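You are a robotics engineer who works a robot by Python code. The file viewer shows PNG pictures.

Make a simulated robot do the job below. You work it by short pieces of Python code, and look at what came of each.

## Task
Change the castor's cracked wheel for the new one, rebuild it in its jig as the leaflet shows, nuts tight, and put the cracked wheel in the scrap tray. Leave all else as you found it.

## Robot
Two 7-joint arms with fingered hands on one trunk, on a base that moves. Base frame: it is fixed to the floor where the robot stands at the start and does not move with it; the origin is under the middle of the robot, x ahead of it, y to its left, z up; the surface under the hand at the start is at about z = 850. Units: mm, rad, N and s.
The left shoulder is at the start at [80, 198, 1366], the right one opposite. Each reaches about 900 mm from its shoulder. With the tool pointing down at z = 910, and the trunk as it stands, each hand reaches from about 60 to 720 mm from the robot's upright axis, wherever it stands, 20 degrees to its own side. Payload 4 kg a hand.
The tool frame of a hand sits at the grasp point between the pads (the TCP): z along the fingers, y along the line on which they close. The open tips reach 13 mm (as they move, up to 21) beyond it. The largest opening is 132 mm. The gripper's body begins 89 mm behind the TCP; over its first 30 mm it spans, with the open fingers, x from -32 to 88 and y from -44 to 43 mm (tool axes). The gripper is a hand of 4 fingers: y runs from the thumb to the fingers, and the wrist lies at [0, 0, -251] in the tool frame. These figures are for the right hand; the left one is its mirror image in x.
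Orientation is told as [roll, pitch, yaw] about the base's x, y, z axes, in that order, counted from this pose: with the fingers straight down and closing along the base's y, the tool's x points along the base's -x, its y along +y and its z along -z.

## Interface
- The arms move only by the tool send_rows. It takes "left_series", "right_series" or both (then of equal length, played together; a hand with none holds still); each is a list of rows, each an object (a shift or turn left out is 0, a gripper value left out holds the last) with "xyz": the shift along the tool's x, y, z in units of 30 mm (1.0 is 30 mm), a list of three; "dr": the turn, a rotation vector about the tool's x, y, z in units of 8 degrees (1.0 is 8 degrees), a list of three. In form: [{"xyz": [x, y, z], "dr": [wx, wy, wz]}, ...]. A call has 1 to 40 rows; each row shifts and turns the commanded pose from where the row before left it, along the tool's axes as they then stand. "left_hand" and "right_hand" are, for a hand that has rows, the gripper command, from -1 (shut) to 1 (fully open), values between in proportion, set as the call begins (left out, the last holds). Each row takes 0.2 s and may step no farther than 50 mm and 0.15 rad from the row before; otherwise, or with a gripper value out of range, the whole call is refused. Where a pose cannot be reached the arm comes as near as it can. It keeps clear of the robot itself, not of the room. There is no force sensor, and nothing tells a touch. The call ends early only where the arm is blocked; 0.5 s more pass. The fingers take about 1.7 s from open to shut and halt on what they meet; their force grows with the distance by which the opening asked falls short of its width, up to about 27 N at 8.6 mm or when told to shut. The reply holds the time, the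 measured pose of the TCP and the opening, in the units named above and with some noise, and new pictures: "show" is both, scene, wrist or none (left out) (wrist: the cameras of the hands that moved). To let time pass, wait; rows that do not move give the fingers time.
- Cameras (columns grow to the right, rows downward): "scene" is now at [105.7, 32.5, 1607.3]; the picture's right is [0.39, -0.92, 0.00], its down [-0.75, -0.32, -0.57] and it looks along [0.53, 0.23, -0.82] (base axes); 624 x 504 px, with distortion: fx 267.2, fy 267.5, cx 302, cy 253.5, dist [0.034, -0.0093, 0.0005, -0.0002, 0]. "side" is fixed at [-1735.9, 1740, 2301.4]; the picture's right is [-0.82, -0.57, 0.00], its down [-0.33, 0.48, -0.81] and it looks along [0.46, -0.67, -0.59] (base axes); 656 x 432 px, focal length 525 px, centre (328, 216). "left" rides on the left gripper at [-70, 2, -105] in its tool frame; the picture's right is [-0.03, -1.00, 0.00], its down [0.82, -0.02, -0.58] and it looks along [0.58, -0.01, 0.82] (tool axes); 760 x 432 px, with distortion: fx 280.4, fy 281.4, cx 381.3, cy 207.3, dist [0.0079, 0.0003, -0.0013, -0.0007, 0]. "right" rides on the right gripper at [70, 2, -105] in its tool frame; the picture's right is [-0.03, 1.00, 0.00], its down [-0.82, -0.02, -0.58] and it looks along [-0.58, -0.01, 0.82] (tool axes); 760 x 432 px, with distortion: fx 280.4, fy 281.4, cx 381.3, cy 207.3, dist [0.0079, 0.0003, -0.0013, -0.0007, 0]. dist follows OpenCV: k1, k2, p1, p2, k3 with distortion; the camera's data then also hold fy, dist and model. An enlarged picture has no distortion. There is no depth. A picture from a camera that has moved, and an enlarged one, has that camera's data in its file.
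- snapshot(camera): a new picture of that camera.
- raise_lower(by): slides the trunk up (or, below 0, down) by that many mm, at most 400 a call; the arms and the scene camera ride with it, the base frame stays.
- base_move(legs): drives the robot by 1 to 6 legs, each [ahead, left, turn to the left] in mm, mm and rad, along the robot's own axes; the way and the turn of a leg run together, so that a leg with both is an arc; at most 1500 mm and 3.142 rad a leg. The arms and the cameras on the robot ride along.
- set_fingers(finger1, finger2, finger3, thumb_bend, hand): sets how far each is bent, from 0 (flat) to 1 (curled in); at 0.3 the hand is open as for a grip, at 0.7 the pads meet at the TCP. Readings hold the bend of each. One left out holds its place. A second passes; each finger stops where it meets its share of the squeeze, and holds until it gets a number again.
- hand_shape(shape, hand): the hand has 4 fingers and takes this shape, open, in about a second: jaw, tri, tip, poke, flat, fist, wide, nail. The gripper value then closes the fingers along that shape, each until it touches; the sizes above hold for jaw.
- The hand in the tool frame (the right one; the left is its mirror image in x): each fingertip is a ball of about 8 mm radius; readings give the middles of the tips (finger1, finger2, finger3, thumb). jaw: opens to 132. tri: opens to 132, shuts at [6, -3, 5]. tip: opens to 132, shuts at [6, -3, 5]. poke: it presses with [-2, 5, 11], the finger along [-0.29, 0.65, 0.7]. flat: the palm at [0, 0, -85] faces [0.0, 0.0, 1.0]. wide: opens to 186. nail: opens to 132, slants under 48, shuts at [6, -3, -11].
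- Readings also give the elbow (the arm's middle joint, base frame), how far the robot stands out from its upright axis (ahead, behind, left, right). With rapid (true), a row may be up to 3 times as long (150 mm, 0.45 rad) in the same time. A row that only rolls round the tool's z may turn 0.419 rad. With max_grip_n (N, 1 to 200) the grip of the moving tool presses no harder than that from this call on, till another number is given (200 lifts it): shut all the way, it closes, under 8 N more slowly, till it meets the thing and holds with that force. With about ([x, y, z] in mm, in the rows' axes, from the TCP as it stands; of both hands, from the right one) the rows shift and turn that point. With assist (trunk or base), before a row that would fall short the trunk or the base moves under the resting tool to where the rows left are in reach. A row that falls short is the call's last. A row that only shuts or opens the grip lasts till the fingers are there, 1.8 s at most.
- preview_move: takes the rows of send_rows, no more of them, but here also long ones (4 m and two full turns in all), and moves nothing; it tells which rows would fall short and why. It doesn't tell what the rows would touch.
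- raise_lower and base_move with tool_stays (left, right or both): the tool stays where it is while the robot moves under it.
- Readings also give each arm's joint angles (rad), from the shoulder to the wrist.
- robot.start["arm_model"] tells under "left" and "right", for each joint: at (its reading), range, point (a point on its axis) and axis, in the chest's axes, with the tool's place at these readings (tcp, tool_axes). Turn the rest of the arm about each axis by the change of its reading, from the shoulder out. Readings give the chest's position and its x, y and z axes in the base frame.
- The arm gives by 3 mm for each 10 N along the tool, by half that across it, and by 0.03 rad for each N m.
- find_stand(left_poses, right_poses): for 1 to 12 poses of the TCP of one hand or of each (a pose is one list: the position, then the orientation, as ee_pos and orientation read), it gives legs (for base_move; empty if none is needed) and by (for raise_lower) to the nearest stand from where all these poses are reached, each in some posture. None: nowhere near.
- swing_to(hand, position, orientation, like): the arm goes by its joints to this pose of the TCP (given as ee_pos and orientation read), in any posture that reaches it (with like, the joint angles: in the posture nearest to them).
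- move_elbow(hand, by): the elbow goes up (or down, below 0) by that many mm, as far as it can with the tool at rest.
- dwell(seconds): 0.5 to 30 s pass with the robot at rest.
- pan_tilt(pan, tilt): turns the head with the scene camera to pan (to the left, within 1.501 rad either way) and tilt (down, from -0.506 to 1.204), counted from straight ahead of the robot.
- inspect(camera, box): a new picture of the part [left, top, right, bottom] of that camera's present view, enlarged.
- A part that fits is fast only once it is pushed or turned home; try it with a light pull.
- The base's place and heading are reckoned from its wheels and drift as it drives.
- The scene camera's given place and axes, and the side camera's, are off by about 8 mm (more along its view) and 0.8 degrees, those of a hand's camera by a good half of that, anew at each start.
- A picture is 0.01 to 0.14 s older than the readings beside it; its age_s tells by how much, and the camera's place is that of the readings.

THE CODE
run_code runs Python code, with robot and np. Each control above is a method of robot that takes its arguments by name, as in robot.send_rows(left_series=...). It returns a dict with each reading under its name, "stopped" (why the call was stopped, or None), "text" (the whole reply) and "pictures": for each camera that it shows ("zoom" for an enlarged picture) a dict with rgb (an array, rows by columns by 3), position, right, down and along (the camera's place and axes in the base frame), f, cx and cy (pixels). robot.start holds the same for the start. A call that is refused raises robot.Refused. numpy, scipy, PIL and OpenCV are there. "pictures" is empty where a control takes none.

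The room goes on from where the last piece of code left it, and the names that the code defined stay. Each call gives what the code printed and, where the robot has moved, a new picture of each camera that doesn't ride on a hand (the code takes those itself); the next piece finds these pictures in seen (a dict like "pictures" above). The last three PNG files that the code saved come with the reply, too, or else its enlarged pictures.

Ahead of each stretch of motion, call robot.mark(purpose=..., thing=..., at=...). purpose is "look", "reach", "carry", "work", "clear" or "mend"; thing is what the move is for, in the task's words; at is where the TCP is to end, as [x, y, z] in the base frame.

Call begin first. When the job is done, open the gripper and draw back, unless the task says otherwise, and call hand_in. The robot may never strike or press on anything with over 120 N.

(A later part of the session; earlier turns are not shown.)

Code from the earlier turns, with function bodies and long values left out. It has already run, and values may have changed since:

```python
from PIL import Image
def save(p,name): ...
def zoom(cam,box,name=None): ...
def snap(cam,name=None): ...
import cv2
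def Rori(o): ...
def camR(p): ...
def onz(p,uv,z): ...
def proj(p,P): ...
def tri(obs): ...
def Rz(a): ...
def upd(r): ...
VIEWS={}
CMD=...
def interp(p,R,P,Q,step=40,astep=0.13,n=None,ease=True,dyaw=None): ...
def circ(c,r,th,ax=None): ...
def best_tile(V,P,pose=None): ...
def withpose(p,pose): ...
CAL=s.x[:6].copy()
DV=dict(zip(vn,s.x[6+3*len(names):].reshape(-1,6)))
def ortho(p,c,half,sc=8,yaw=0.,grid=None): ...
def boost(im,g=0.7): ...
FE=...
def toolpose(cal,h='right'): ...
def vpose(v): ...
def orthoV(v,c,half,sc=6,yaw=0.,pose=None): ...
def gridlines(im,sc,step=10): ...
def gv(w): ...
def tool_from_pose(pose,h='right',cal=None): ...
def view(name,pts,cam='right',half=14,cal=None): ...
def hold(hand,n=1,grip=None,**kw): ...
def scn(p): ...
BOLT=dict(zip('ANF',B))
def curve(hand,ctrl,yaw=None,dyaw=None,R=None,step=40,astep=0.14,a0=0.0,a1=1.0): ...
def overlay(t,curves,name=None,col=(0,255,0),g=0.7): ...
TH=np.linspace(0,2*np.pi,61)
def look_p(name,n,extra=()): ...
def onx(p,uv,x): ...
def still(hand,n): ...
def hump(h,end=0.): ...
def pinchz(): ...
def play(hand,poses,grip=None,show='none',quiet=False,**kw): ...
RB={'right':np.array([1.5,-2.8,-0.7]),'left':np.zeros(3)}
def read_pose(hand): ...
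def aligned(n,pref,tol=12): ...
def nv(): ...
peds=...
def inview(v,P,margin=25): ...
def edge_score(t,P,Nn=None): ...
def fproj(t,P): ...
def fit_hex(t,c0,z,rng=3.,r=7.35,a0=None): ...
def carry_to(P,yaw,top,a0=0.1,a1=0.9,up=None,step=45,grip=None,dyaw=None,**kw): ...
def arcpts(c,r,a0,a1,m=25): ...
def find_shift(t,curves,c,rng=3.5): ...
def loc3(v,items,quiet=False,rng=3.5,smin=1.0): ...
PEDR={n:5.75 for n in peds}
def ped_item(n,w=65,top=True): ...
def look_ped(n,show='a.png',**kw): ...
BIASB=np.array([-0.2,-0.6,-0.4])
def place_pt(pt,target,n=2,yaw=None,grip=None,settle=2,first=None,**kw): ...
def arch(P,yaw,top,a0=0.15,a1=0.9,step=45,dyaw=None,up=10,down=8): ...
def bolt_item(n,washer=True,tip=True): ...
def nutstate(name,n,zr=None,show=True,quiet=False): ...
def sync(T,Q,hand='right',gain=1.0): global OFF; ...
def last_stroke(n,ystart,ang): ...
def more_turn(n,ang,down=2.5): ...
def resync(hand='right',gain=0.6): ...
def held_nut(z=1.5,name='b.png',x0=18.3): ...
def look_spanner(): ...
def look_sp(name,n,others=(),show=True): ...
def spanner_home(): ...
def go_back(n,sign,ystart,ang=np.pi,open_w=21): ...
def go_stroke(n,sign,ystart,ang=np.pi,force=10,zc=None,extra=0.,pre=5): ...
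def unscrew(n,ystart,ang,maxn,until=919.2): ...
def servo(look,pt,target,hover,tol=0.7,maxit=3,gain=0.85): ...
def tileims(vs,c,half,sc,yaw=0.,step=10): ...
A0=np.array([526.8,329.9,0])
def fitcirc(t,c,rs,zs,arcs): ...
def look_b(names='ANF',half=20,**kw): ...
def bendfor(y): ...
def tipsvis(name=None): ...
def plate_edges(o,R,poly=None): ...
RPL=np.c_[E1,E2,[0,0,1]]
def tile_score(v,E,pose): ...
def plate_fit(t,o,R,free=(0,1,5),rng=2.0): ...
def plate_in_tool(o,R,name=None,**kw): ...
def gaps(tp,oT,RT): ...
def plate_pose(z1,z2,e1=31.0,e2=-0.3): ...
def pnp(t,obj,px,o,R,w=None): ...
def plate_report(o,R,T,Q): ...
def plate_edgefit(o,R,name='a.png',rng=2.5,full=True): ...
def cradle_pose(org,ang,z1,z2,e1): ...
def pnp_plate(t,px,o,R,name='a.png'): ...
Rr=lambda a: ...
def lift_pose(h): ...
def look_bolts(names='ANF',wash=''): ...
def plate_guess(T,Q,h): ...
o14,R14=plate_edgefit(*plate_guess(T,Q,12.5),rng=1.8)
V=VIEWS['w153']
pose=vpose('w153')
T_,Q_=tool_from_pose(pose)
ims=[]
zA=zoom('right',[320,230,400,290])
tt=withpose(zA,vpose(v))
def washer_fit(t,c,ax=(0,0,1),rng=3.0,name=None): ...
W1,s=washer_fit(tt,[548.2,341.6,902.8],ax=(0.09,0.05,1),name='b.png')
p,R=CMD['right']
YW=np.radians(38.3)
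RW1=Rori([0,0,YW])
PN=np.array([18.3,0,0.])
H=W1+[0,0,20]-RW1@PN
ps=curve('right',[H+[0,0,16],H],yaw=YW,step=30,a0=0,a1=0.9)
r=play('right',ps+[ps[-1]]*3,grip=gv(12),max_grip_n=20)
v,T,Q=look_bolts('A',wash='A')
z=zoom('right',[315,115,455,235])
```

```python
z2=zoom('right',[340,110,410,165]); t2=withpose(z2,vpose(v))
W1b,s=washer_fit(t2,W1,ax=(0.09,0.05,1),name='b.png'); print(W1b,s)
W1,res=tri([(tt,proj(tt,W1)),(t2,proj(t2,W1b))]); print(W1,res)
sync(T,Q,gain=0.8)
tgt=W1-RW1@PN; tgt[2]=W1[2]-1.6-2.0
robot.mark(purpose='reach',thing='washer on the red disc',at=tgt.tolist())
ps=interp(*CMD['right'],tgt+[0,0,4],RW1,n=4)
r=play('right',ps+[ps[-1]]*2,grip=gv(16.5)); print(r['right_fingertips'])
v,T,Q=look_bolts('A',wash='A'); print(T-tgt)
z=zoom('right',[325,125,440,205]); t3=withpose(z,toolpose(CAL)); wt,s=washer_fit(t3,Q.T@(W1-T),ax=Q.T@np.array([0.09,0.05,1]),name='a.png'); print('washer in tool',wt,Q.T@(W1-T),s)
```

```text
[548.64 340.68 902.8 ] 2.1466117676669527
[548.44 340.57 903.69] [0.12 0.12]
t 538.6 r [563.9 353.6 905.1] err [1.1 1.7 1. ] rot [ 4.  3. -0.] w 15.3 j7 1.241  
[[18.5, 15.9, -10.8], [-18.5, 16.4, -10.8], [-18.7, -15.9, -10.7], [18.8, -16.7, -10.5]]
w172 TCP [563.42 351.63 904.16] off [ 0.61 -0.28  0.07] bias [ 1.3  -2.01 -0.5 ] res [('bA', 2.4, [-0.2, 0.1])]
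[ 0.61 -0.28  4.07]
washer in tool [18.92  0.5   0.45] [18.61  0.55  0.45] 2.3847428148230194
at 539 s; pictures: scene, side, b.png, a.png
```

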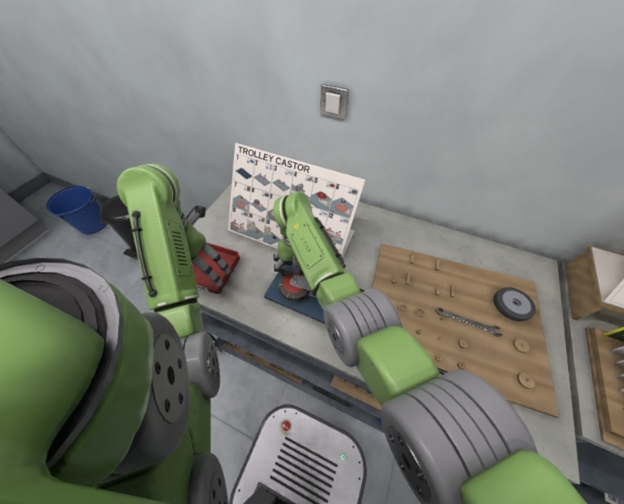

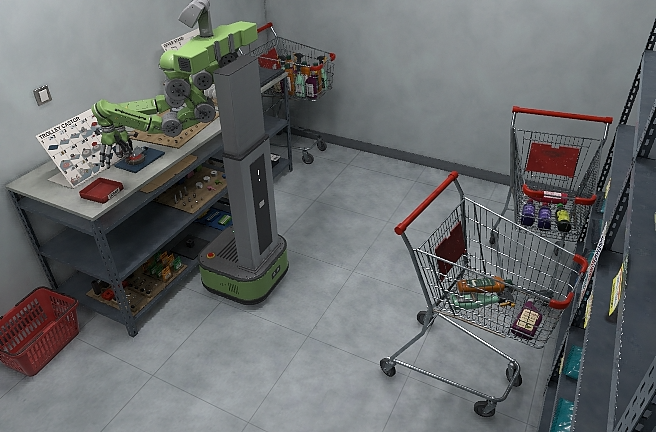

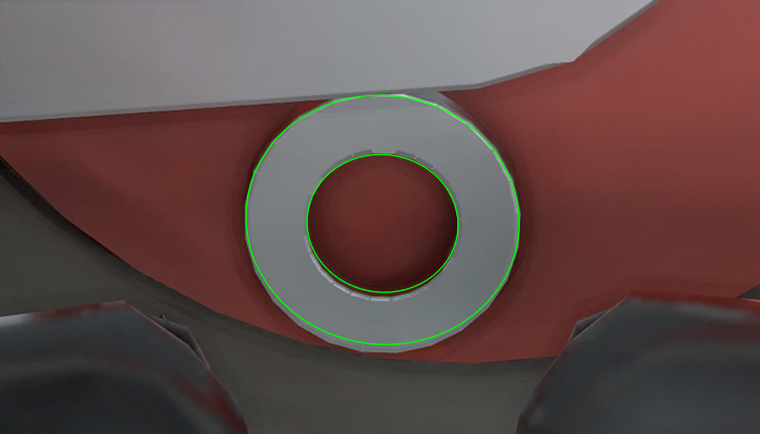

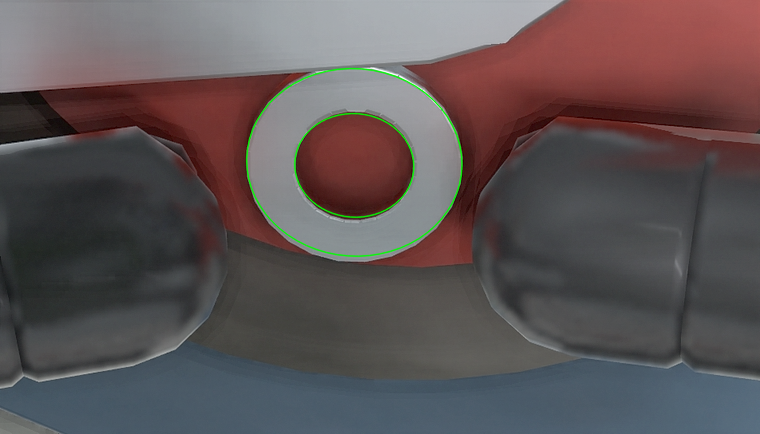

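```python
p,R=CMD['right']; P=p+R@np.array([0.2,0.4,4.8])
r=play('right',[(p+(P-p)*0.6,R),(P,R),(P,R)]); print(r['right_fingertips'])
r=play('right',[(P,R)]*4,grip=-1,max_grip_n=5); print(r['right_fingertips'])
z=zoom('right',[325,125,440,205]); Image.fromarray(boost(z['rgb'],0.55)).save('b.png')
robot.mark(purpose='carry',thing='washer',at=(P+[0,0,8]).tolist())
r=play('right',[(P+[0,0,4],R),(P+[0,0,9],R),(P+[0,0,9],R)]); print(r['right_fingertips'])
z=zoom('right',[325,125,440,205]); Image.fromarray(boost(z['rgb'],0.55)).save('a.png')
z=zoom('side',[118,138,160,166],'c.png')
```

```text
t 539.5 r [560.9 352.  899. ] err [-1.5 -0.1 -0.3] rot [ 4.  3. -0.] w 15.3 j7 1.253  
[[18.5, 15.9, -10.8], [-18.5, 16.4, -10.8], [-18.7, -15.9, -10.7], [18.8, -16.7, -10.5]]
t 540.8 r [561.  351.9 899.5] err [-1.4 -0.2  0.2] rot [ 4.  3. -0.] w 3.3 j7 1.251  
[[18.0, 12.4, -9.9], [-17.7, 6.1, -12.1], [-18.2, -5.5, -11.8], [19.0, -12.1, -10.1]]
t 541.6 r [560.9 352.5 910.6] err [-1.5  0.4  2.3] rot [ 5.  4. -0.] w 2.8 j7 1.227  
[[18.0, 12.4, -9.9], [-17.7, 6.1, -12.1], [-18.2, -5.5, -11.8], [19.0, -12.1, -10.1]]
at 542 s; pictures: scene, side, b.png, a.png, c.png
```

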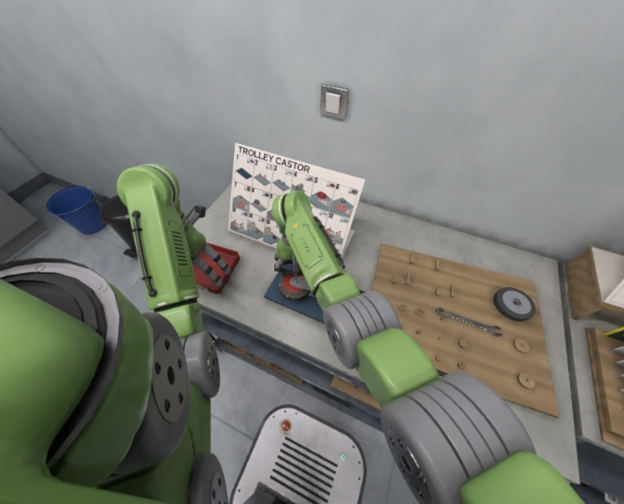

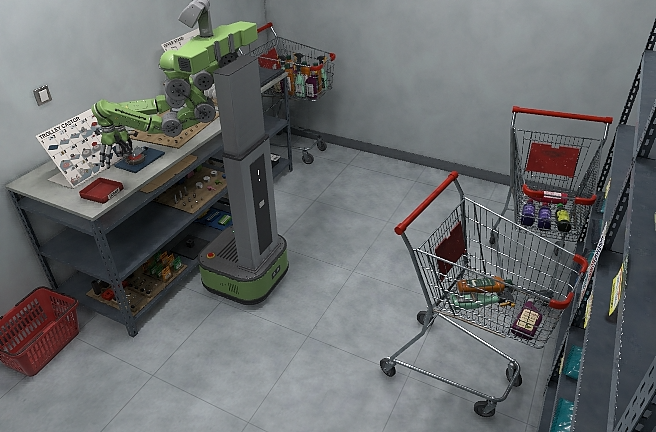

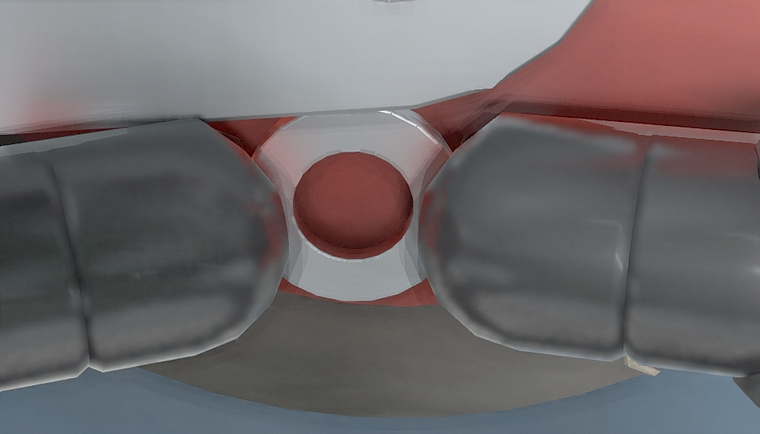

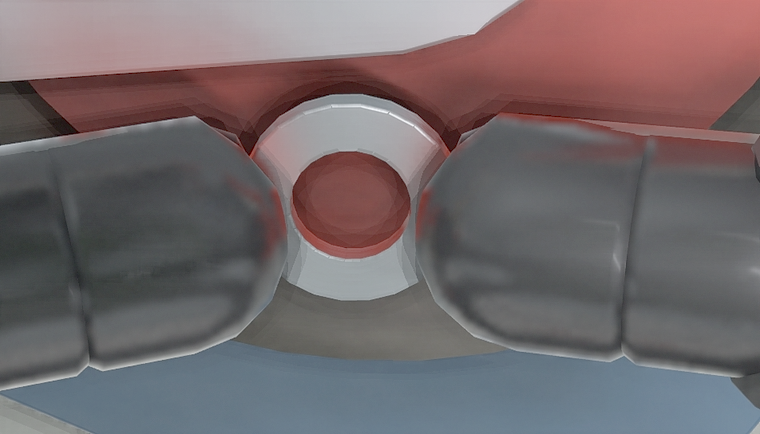

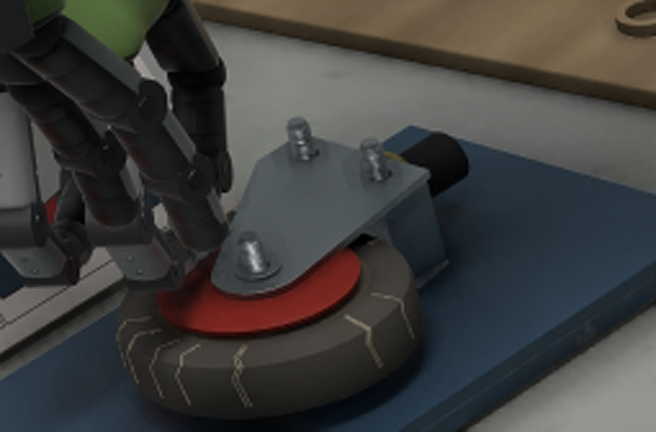

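```python
def held_washer(name='b.png',z=-3.3):
    t=withpose(zoom('right',[325,125,440,205]),toolpose(CAL)); c=np.array([18.3,0,z])
    cv=[arcpts(c,7.9,-45,45),arcpts(c,7.9,150,210),arcpts(c,4.4,90,270),arcpts(c+[0,0,1.6],8.0,-45,45),arcpts(c,4.4,-60,60)]
    uv,s=find_shift(t,cv,c,3.5); P=onz(t,uv,z)
    if name: overlay(t,[k-c+P for k in cv],name)
    print('held washer top',P,'score %.1f'%s); return P
wt=held_washer(); WB=wt+[0,0,1.6]
BIAS=BIASB; resync(gain=0.6)
tg=np.array([*peds['s1'],871.2+4.0]); P=tg-RW1@WB
robot.mark(purpose='carry',thing='washer',at=(P-[0,0,8.3]).tolist())
ps=arch(P,YW,950,step=45)
r=play('right',ps+[ps[-1]]*2)
T,Q=look_ped('s1',top=False); wt=held_washer(); WB=wt+[0,0,1.6]; print(T+Q@WB-tg)
```

```text
held washer top [17.58  0.26 -3.3 ] score 2.8
t 544.9 r [584.7  68.6 871.5] err [ 1.9  2.5 -2. ] rot [-4. -0. -1.] w 3.2 j7 0.44  
w173 TCP [583.74  69.99 871.38] off [ 0.99  3.9  -2.12] bias [-0.2 -0.6 -0.4] res []
held washer top [17.3   1.08 -3.3 ] score 2.4
[ 0.69  4.74 -2.07]
at 545 s; pictures: scene, side, a.png, b.png
```

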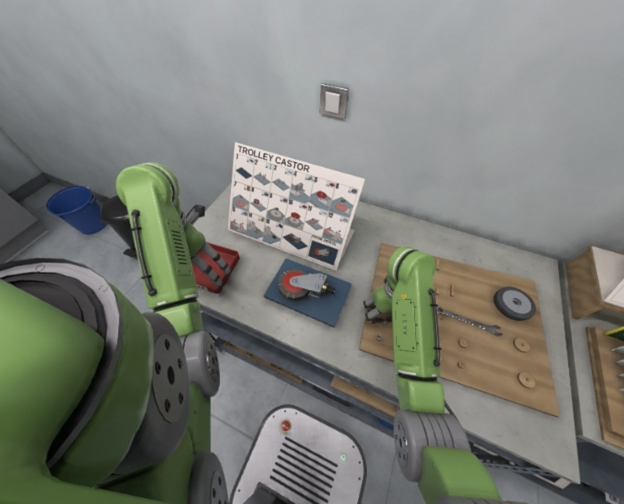

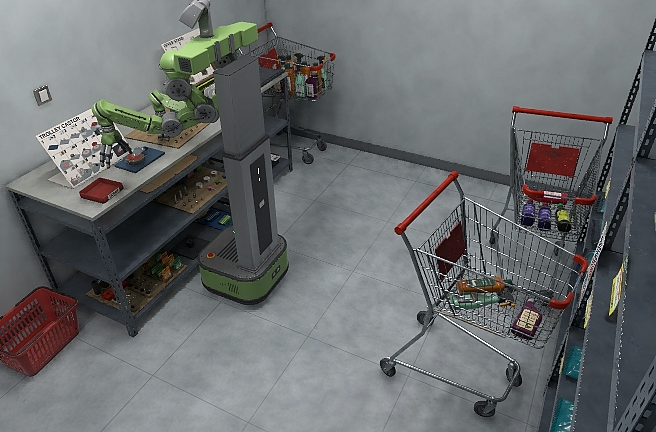

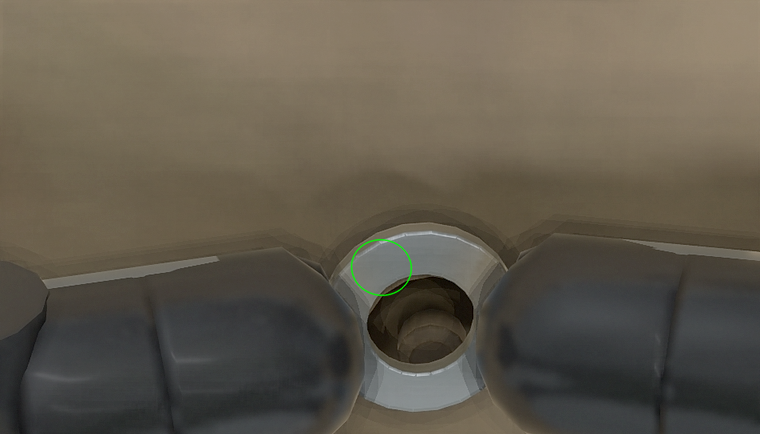

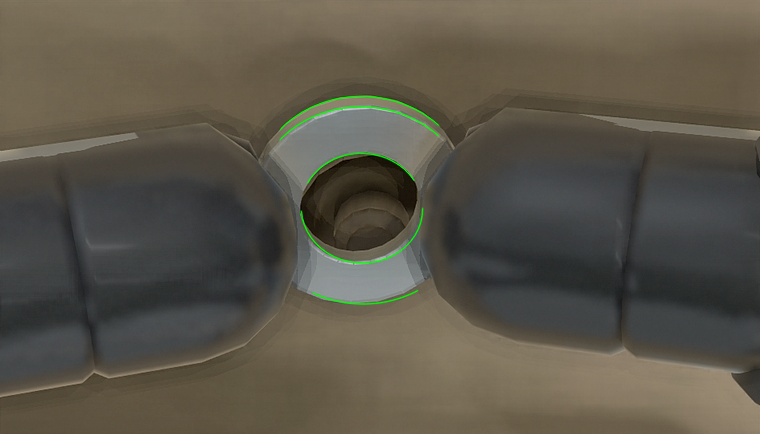

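```python
v=nv(); view(v,[np.array([*peds[n],866.]) for n in ('t1','t2','s2','s1')],half=18); full=withpose(VIEWS[v]['full'],vpose(v))
overlay(full,[circ([*peds[n],860],5.75,TH) for n in ('s1','s2','s3','t1','t2','t3')]+[circ([627,70.5,864.5],12,TH),circ([639.8,22.5,864.5],12,TH)],'a.png')
t=best_tile(VIEWS[v],np.array([*peds['t1'],866.]),vpose(v)); overlay(t,[circ([*peds['t1'],860],5.75,TH),circ([*peds['t1'],871.2],2.4,TH)],'b.png')
r=upd(robot.dwell(seconds=0.5)); print(r['right_ee_pos'],r['right_orientation'],r['robot x, y, heading'],r['chest position'],r['right_joint angles'],RB)
```

```text
[583.0, 70.9, 871.9] [-0.003, 0.002, 0.667] [96.3, 46.6, 0.158] [100.4, 48.3, 1361.2] [-0.347, 0.18, 0.209, 1.529, 2.171, 2.478, 0.438] {'right': array([ 1.58, -2.28, -0.4 ]), 'left': array([0., 0., 0.])}
at 545 s; pictures: scene, side, a.png, b.png
```

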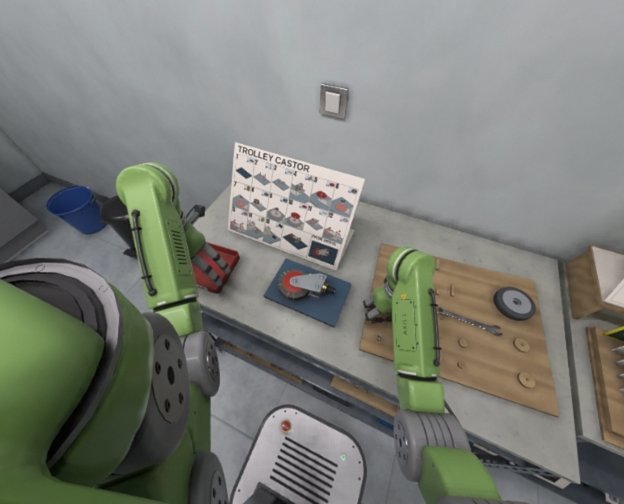

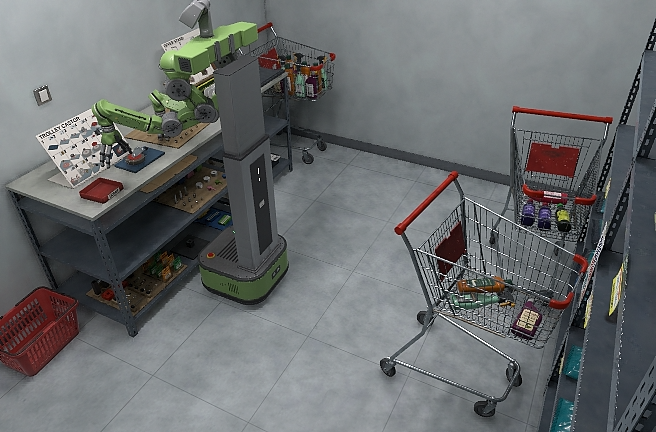

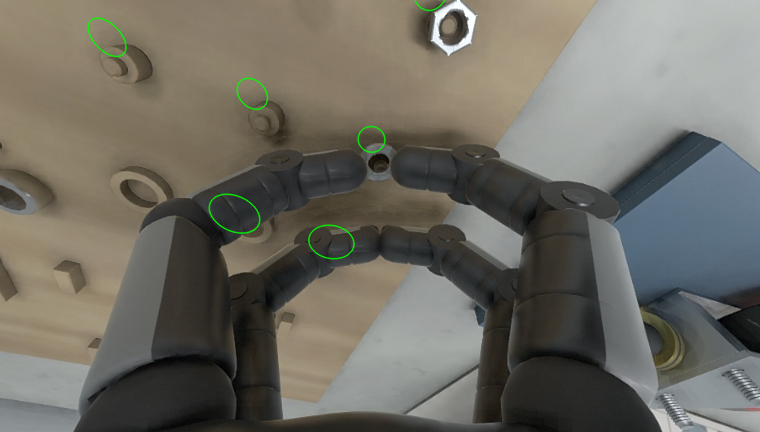

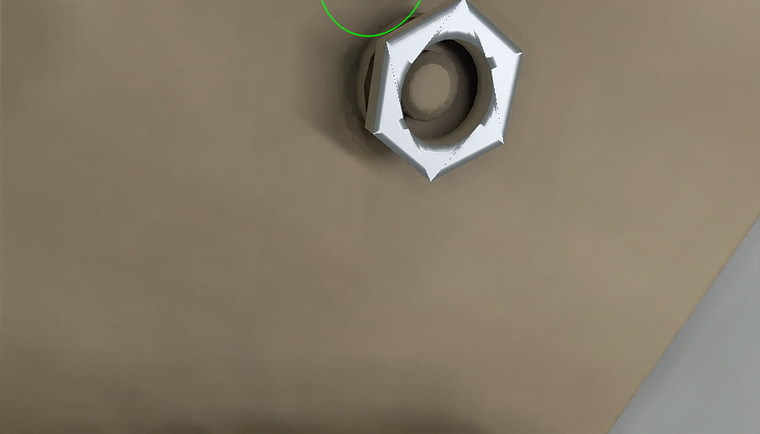

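```python
JIG=np.array([[452,394,864],[600,416,864],[631,188,864],[481,167,864],[452,394,864.]])
overlay(full,[np.linspace(JIG[i],JIG[i+1],60)[a:b] for i,a,b in ((2,0,60),(3,0,20),(1,40,60))]+[circ(BOLT[n],3.2,TH) for n in 'NF'],'a.png')
for P_,px in (('s2',(265,119)),('s3',(123,63))):
    print(P_,onz(full,px,863.)[:2]-peds[P_])
print('jig corner',onz(full,(695,133),864.))
sc=scn(zoom('scene',[340,230,480,343])); overlay(sc,[circ([*peds[n],860],5.75,TH) for n in ('s1','s2','s3','t1','t2','t3','m1','m2')]+[circ([627,70.5,864.5],12,TH),circ([639.8,22.5,864.5],12,TH)]+[np.linspace(JIG[i],JIG[i+1],60) for i in (1,2)],'b.png')
```

```text
s2 [4.76 8.51]
s3 [3.83 7.55]
jig corner [487.64 157.73 864.  ]
at 545 s; pictures: a.png, b.png
```

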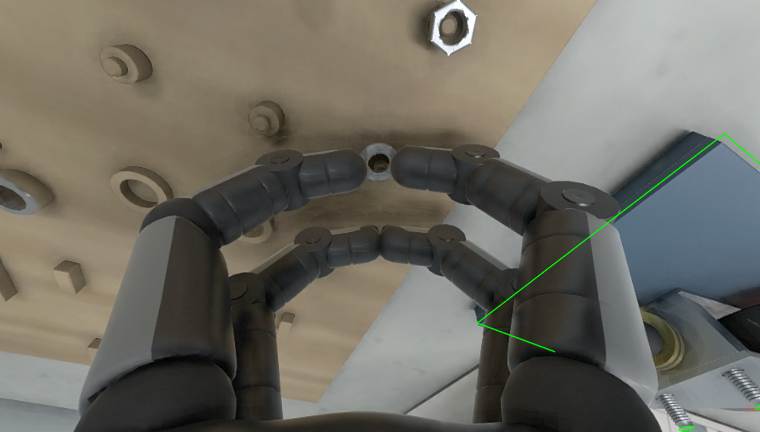

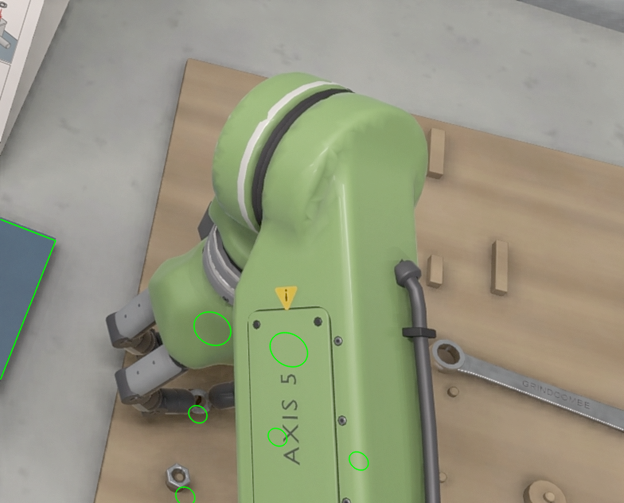

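```python
old=np.asarray(Image.open('scene.png').convert('RGB')); cur=snap('scene')
a=cv2.resize(old[235:425,350:570],None,fx=3.5,fy=3.5,interpolation=cv2.INTER_CUBIC); b=cv2.resize(np.asarray(cur['rgb'])[235:425,350:570],None,fx=3.5,fy=3.5,interpolation=cv2.INTER_CUBIC)
Image.fromarray(np.dstack([a.mean(-1),b.mean(-1),b.mean(-1)]).astype(np.uint8)).save('a.png')
sc=scn(zoom('scene',[450,270,580,425]))
o3=orthoV('v3',[720,-230,860],130,sc=3); o5=orthoV('v5',[720,-230,860],130,sc=3); os_=ortho(sc,[720,-230,860],130,3)
Image.fromarray(np.hstack([gridlines(boost(x),3,20) for x in (o5,os_)])).save('b.png')
r0=np.asarray(Image.open('right.png').convert('RGB')); print([k for k in VIEWS][-30:])
```

```text
['w145', 'w146', 'w147', 'w148', 'w149', 'w150', 'w151', 'w152', 'w153', 'w154', 'w155', 'w156', 'w157', 'w158', 'w159', 'w160', 'w161', 'w162', 'w163', 'w164', 'w165', 'w166', 'w167', 'w168', 'w169', 'w170', 'w171', 'w172', 'w173', 'w174']
at 545 s; pictures: a.png, b.png
```

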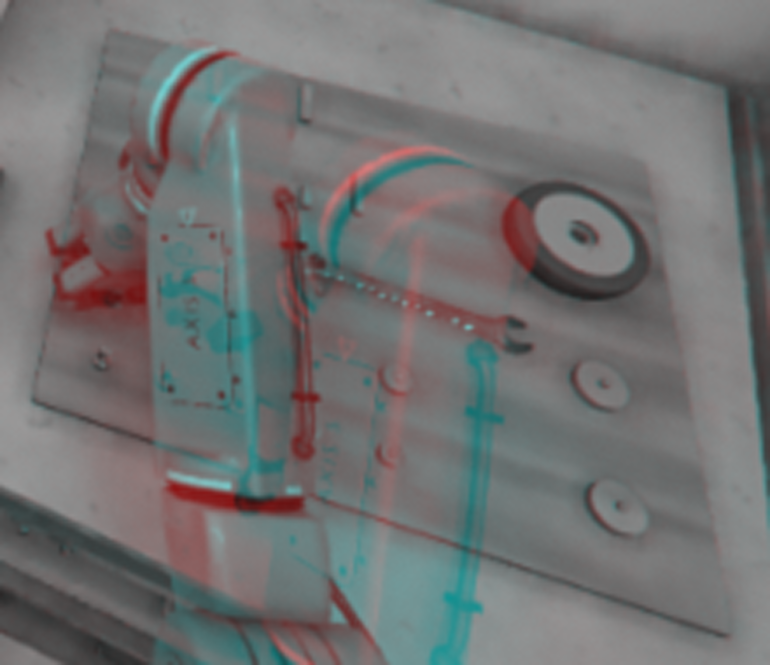

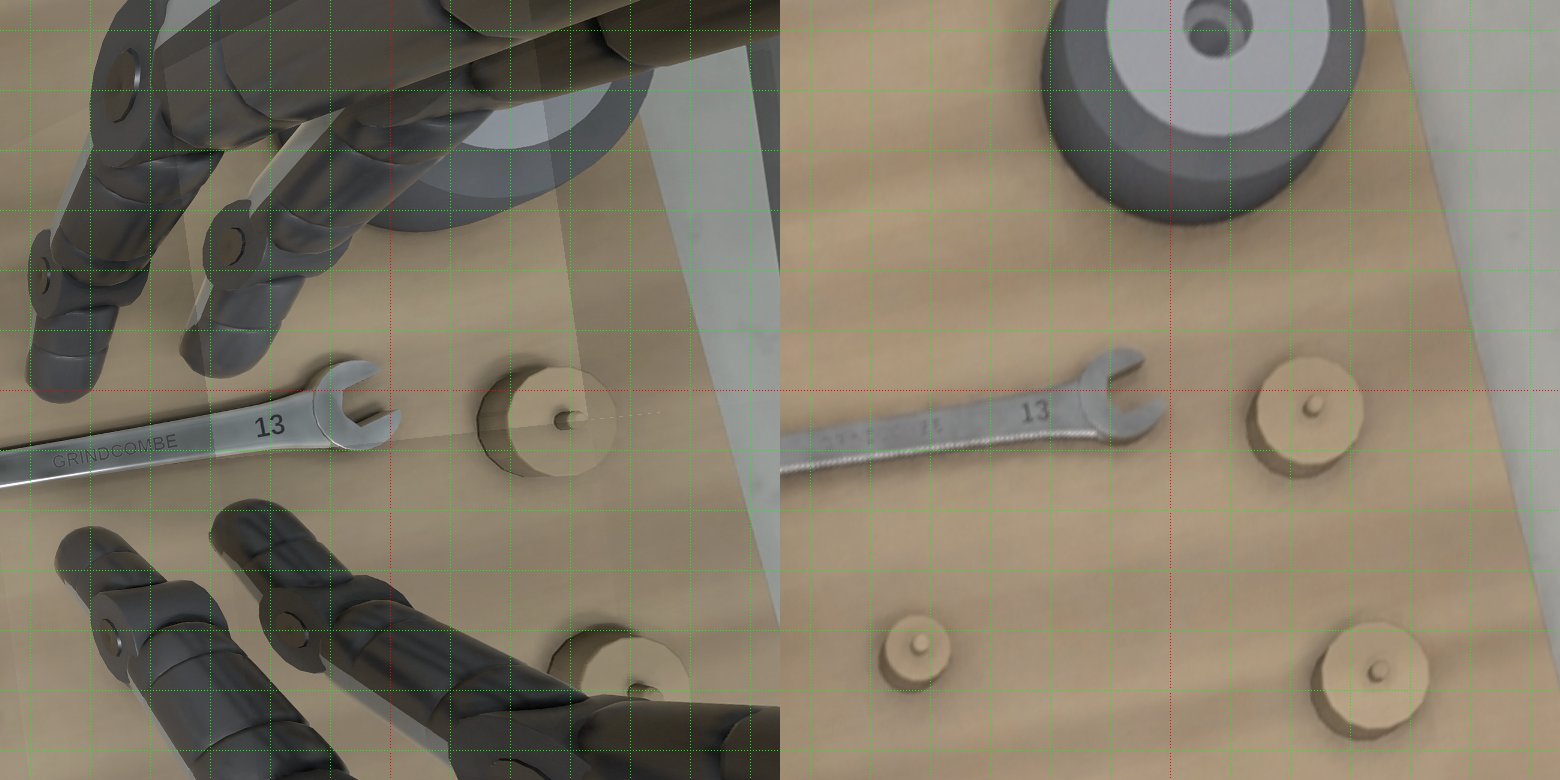

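```python
BIASB=np.array([0.7,-2.0,-0.4]); BIAS=BIASB
v=nv(); g=np.array([5.,6.]); view(v,[np.array([*(peds[n]+g),866.]) for n in ('t1','s3','s2','s1')],half=18)
DV[v]=np.r_[camR(VIEWS[v]['full']).T@BIAS,0,0,0]; pose=vpose(v); T,Q=tool_from_pose(pose); src=[]; dst=[]; ims=[]
for n in ('t1','s3','s2','s1'):
    c=np.array([*(peds[n]+g),871.2]); t=best_tile(VIEWS[v],c,pose); d=pose[0]-c; b=np.degrees(np.arctan2(d[1],d[0]))
    cv=[circ(c,2.4,TH)]+([arcpts([*c[:2],860.],5.75,b-65,b+65),circ([*c[:2],866.5],5.75,TH)] if n in('s2','s3') else [])
    uv,s=find_shift(t,cv,c,2.5); P=onz(t,uv,871.2); src.append(peds[n]); dst.append(P[:2]); print(n,P[:2]-peds[n],round(s,1))
    ims.append(overlay(t,[k+P-c for k in cv]))
Image.fromarray(np.vstack([np.hstack(ims[:2]),np.hstack(ims[2:])])).save('a.png')
src=np.array(src); dst=np.array(dst); cs,cd=src.mean(0),dst.mean(0); Hm=(src-cs).T@(dst-cd); ang=np.arctan2(Hm[0,1]-Hm[1,0],Hm[0,0]+Hm[1,1]); print(cd-cs,np.degrees(ang),T)
```

```text
t1 [4.96 7.19] 2.2
s3 [3.36 6.85] 1.3
s2 [4.13 6.76] 1.3
s1 [5.87 8.99] 1.8
[4.58 7.45] -0.9030060507566064 [584.52  68.52 871.28]
at 545 s; pictures: a.png
```

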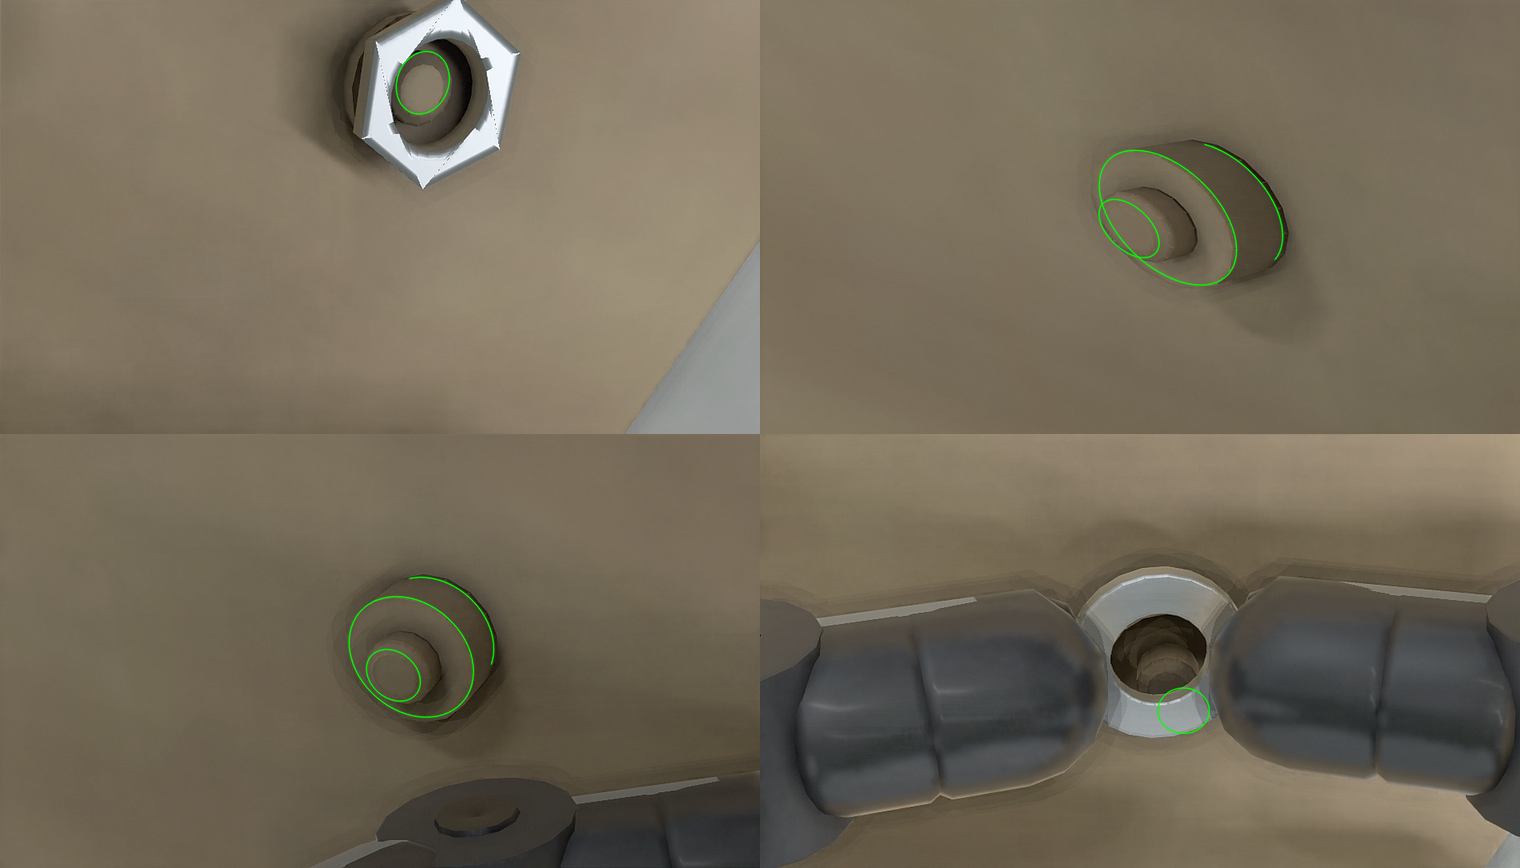

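```python
t=best_tile(VIEWS[v],np.array([*(peds['s1']+g),871.2]),pose); dst[3]=onz(t,(408,250),871.2)[:2]; print(dst[3]-src[3])
dst[0]=onz(best_tile(VIEWS[v],np.array([*(peds['t1']+g),871.2]),pose),(421,88),871.2)[:2]; print(dst[0]-src[0])
cs,cd=src.mean(0),dst.mean(0); Hm=(src-cs).T@(dst-cd); angB=np.arctan2(Hm[0,1]-Hm[1,0],Hm[0,0]+Hm[1,1]); print(cd-cs,np.degrees(angB))
def bmap(P):
    P=np.array(P,float); P[:2]=cd+Rz(angB)[:2,:2]@(P[:2]-cs); return P
peds0={k:np.array(x) for k,x in peds.items()}
for k in peds: peds[k]=bmap(peds0[k])
for k in FE:
    if k in peds: FE[k]=(bmap(FE[k][0]),)+tuple(FE[k][1:])
print({k:x.round(1) for k,x in peds.items()})
sync(T,Q,gain=0.85)
tg=np.array([*peds['s1'],871.2+1.8]); print(T+Q@WB-tg)
r=place_pt(WB,tg,n=1,settle=2)
def look_board(names=('s2','s3')):
    v=nv(); its=[]
    for n in names:
        xy=peds[n]; r_=PEDR[n]
        its.append((n,np.array([*xy,866.]),lambda b,xy=xy,r_=r_:[arcpts([*xy,860.],r_,b-65,b+65),circ([*xy,866.5],r_,TH),circ([*xy,871.2],2.4,TH)]))
    view(v,[i[1] for i in its],half=16); return loc3(v,its,rng=4.0)
T,Q=look_board(); wt=held_washer(); WB=wt+[0,0,1.6]; print(T+Q@WB-tg)
```

```text
[4.49 6.22]
[5.32 7.38]
[4.32 6.8 ] -0.7507116565577748
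{'s1': array([573.6,  62.2]), 's2': array([585.9,  13.7]), 's3': array([598. , -34.7]), 't1': array([520.4,  48.9]), 't2': array([532.5,   0.6]), 't3': array([545. , -47.8]), 'm1': array([ 557.9, -101. ]), 'm2': array([ 571.5, -153.5])}
[-3.37 -3.49  0.03]
t 546.2 r [587.7  73.3 872.1] err [-0.2  1.3  0.8] rot [-0. -1. -3.] w 3.2 j7 0.452  
w176 TCP [587.77  71.37 872.4 ] off [-0.12 -0.65  1.1 ] bias [ 2.42 -2.01 -0.74] res [('s2', 1.4, [-0.5, -0.1]), ('s3', 1.2, [0.3, 0.3])]
held washer top [17.34  0.57 -3.3 ] score 2.4
[ 0.15 -1.08  1.06]
at 546 s; pictures: scene, side, b.png
```

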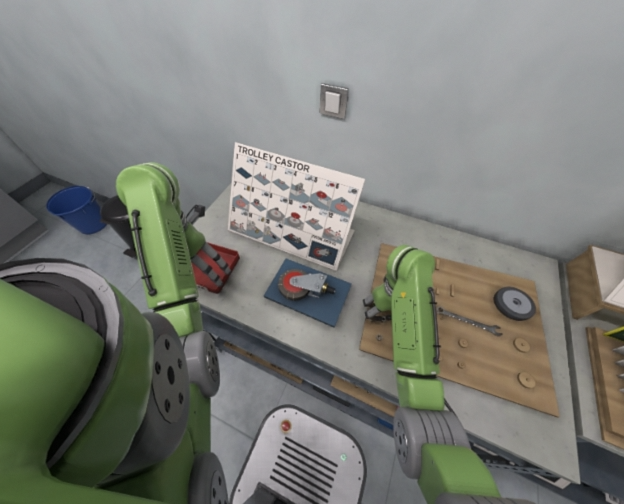

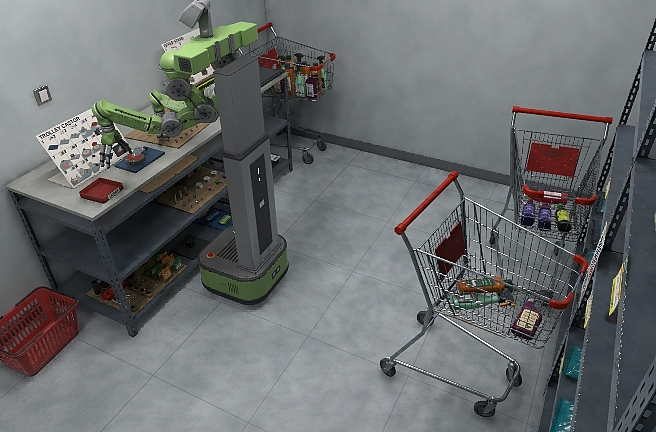

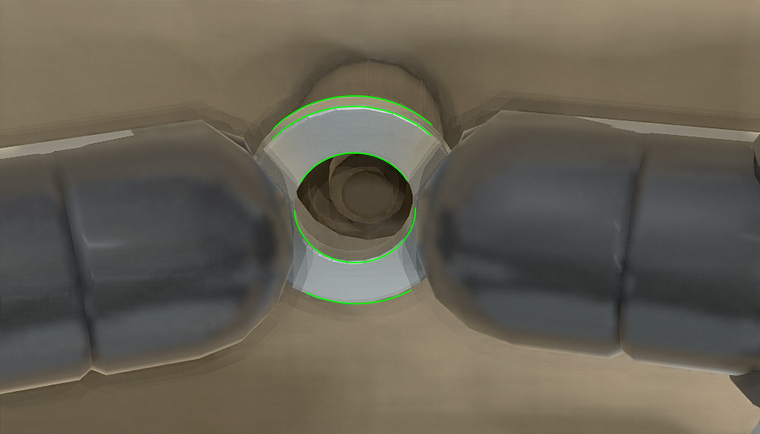

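```python
sync(T,Q,gain=0.9)
r=place_pt(WB,[*peds['s1'],866.9],n=2,first=-1.5,settle=1)
z=zoom('right',[325,125,440,205]); Image.fromarray(boost(z['rgb'],0.55)).save('b.png')
robot.mark(purpose='clear',thing='washer',at=(CMD['right'][0]+[0,0,20]).tolist())
r=hold('right',2,grip=gv(19),quiet=True)
z=zoom('right',[325,125,440,205]); Image.fromarray(boost(z['rgb'],0.55)).save('a.png')
```

```text
t 547.0 r [588.   71.6 865.1] err [ 0.4 -0.8 -0.1] rot [ 7.  2. -1.] w 3.2 j7 0.476
at 548 s; pictures: scene, side, b.png, a.png
```

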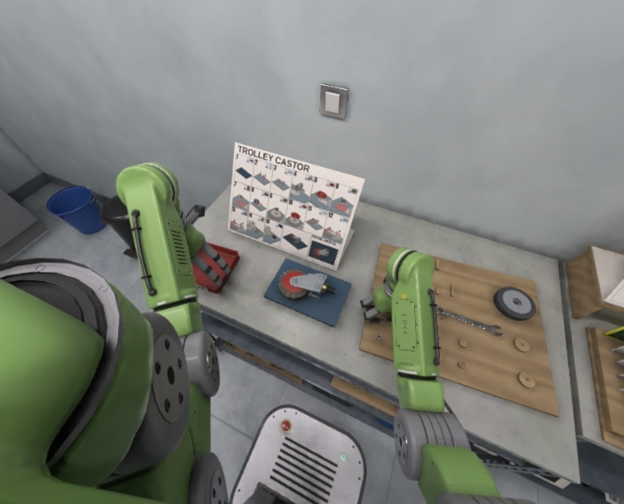

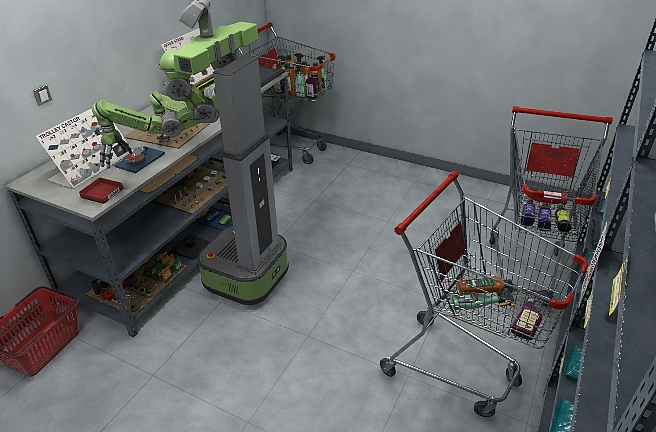

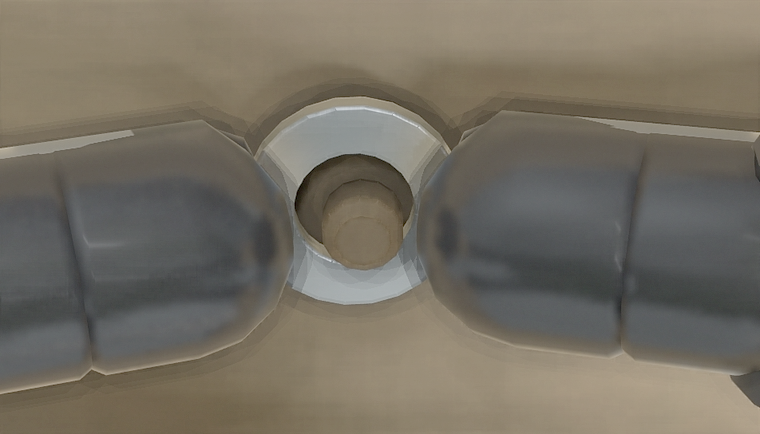

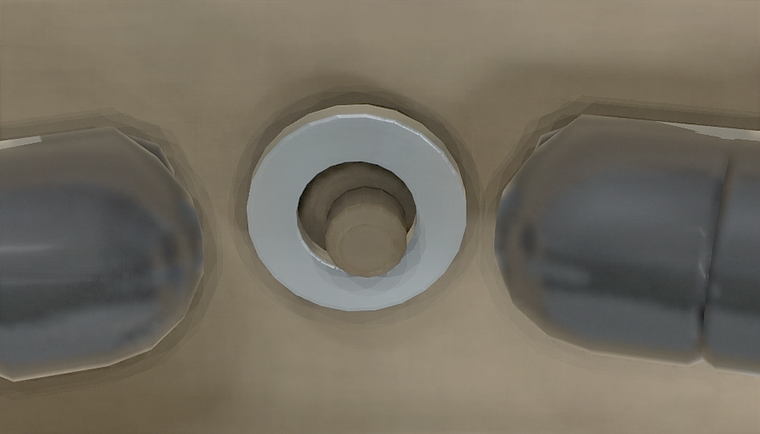

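```python
BIAS=BIASJ=np.array([1.2,-2.8,-0.5]); resync(gain=0.5)
W3=np.array([*BOLT['A'][:2],907.3]); tgt=W3-RW1@PN; tgt[2]=905.7-2.0
robot.mark(purpose='reach',thing='washer on the axle bolt',at=tgt.tolist())
ps=arch(tgt+[0,0,19],YW,950,step=45,down=5)
r=play('right',ps+[ps[-1]]*2)
v,T,Q=look_bolts('A',wash='A'); print(T-tgt); sync(T,Q,gain=0.8)
ps=interp(*CMD['right'],tgt+[0,0,4],RW1,n=3)
r=play('right',ps+[ps[-1]]*1,grip=gv(16))
v,T,Q=look_bolts('A',wash='A'); print(T-tgt)
def washer_in_tool(c,name='a.png'):
    t3=withpose(zoom('right',[325,125,440,205]),toolpose(CAL)); c=np.array(c,float)
    cv=[arcpts(c,7.9,-110,110),arcpts(c+[0,0,1.6],8.0,-70,70)]; uv,s=find_shift(t3,cv,c,2.5); P=onz(t3,uv,c[2])
    overlay(t3,[k+P-c for k in cv],name); print('washer in tool',P,'expected',c,'%.1f'%s); return P
wt=washer_in_tool(Q.T@(W3-T))
```

```text
t 551.6 r [539.6 338.8 922.8] err [-1.2 -1.9  0.1] rot [-1.  3.  2.] w 18.7 j7 1.124  
w177 TCP [541.01 339.37 923.5 ] off [ 0.24 -1.3   0.8 ] bias [ 1.09 -1.95 -0.31] res [('bA', 2.3, [0.2, 0.2])]
[ 0.24 -1.3  19.8 ]
t 552.7 r [540.5 339.8 906.7] err [-0.3 -0.9 -1. ] rot [-1.  0.  2.] w 16.6 j7 1.169  
w178 TCP [541.24 339.68 906.88] off [ 0.47 -1.   -0.82] bias [ 0.61 -0.99 -0.18] res [('bA', 2.3, [0.3, 0.2])]
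[ 0.47 -1.    3.18]
washer in tool [18.06  0.93 -0.41] expected [18.06  1.08 -0.41] 2.8
at 553 s; pictures: scene, side, a.png
```

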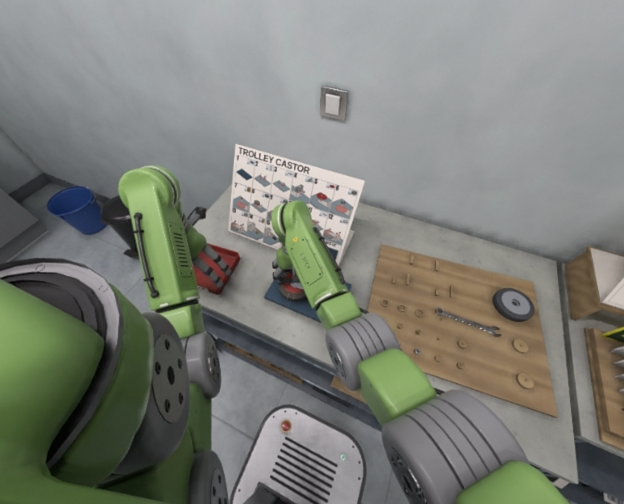

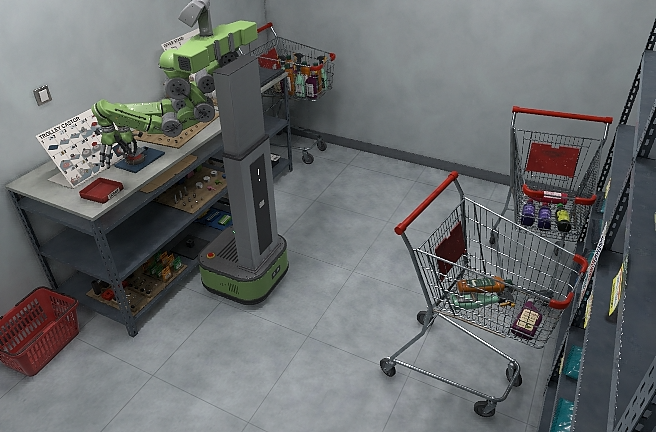

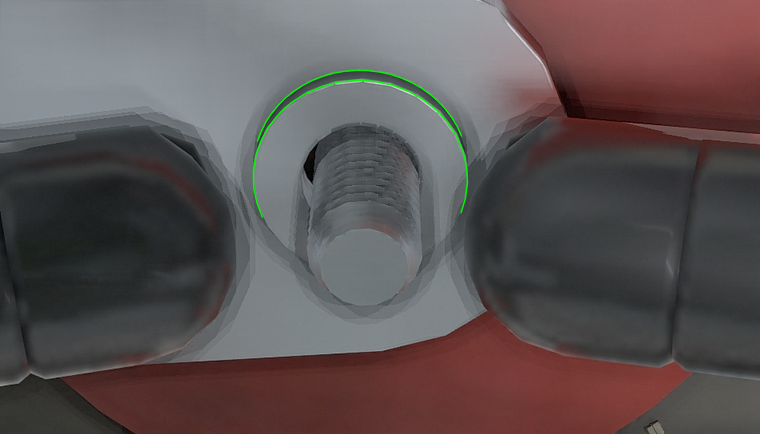

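```python
p,R=CMD['right']; P=p+R@np.array([0.0,0.9,3.9])
r=play('right',[(p+(P-p)*0.6,R),(P,R),(P,R)],quiet=True)
r=play('right',[(P,R)]*4,grip=-1,max_grip_n=5); print(r['right_fingertips'])
z=zoom('right',[325,125,440,205]); Image.fromarray(boost(z['rgb'],0.55)).save('b.png')
robot.mark(purpose='carry',thing='washer',at=(P+[0,0,20]).tolist())
r=play('right',[(P+[0,0,dz],R) for dz in (4,10,16,21,21)]); print(r['right_fingertips'])
wt=held_washer('a.png')
z=zoom('side',[118,138,160,166],'c.png')
```

```text
t 555.2 r [540.8 341.  903.2] err [ 0.6 -0.4 -0.6] rot [-3.  2.  2.] w 3.7 j7 1.182  
[[18.1, 13.3, -9.4], [-17.9, 5.4, -11.5], [-17.9, -6.3, -11.0], [19.3, -12.6, -9.7]]
t 556.3 r [538.9 340.5 925.4] err [-1.3 -0.9  0.6] rot [0. 1. 2.] w 3.3 j7 1.124  
[[17.9, 12.1, -10.3], [-17.9, 5.4, -11.5], [-17.9, -6.3, -11.0], [19.3, -12.6, -9.7]]
held washer top [17.66 -0.46 -3.3 ] score 2.4
at 556 s; pictures: scene, side, b.png, a.png, c.png
```

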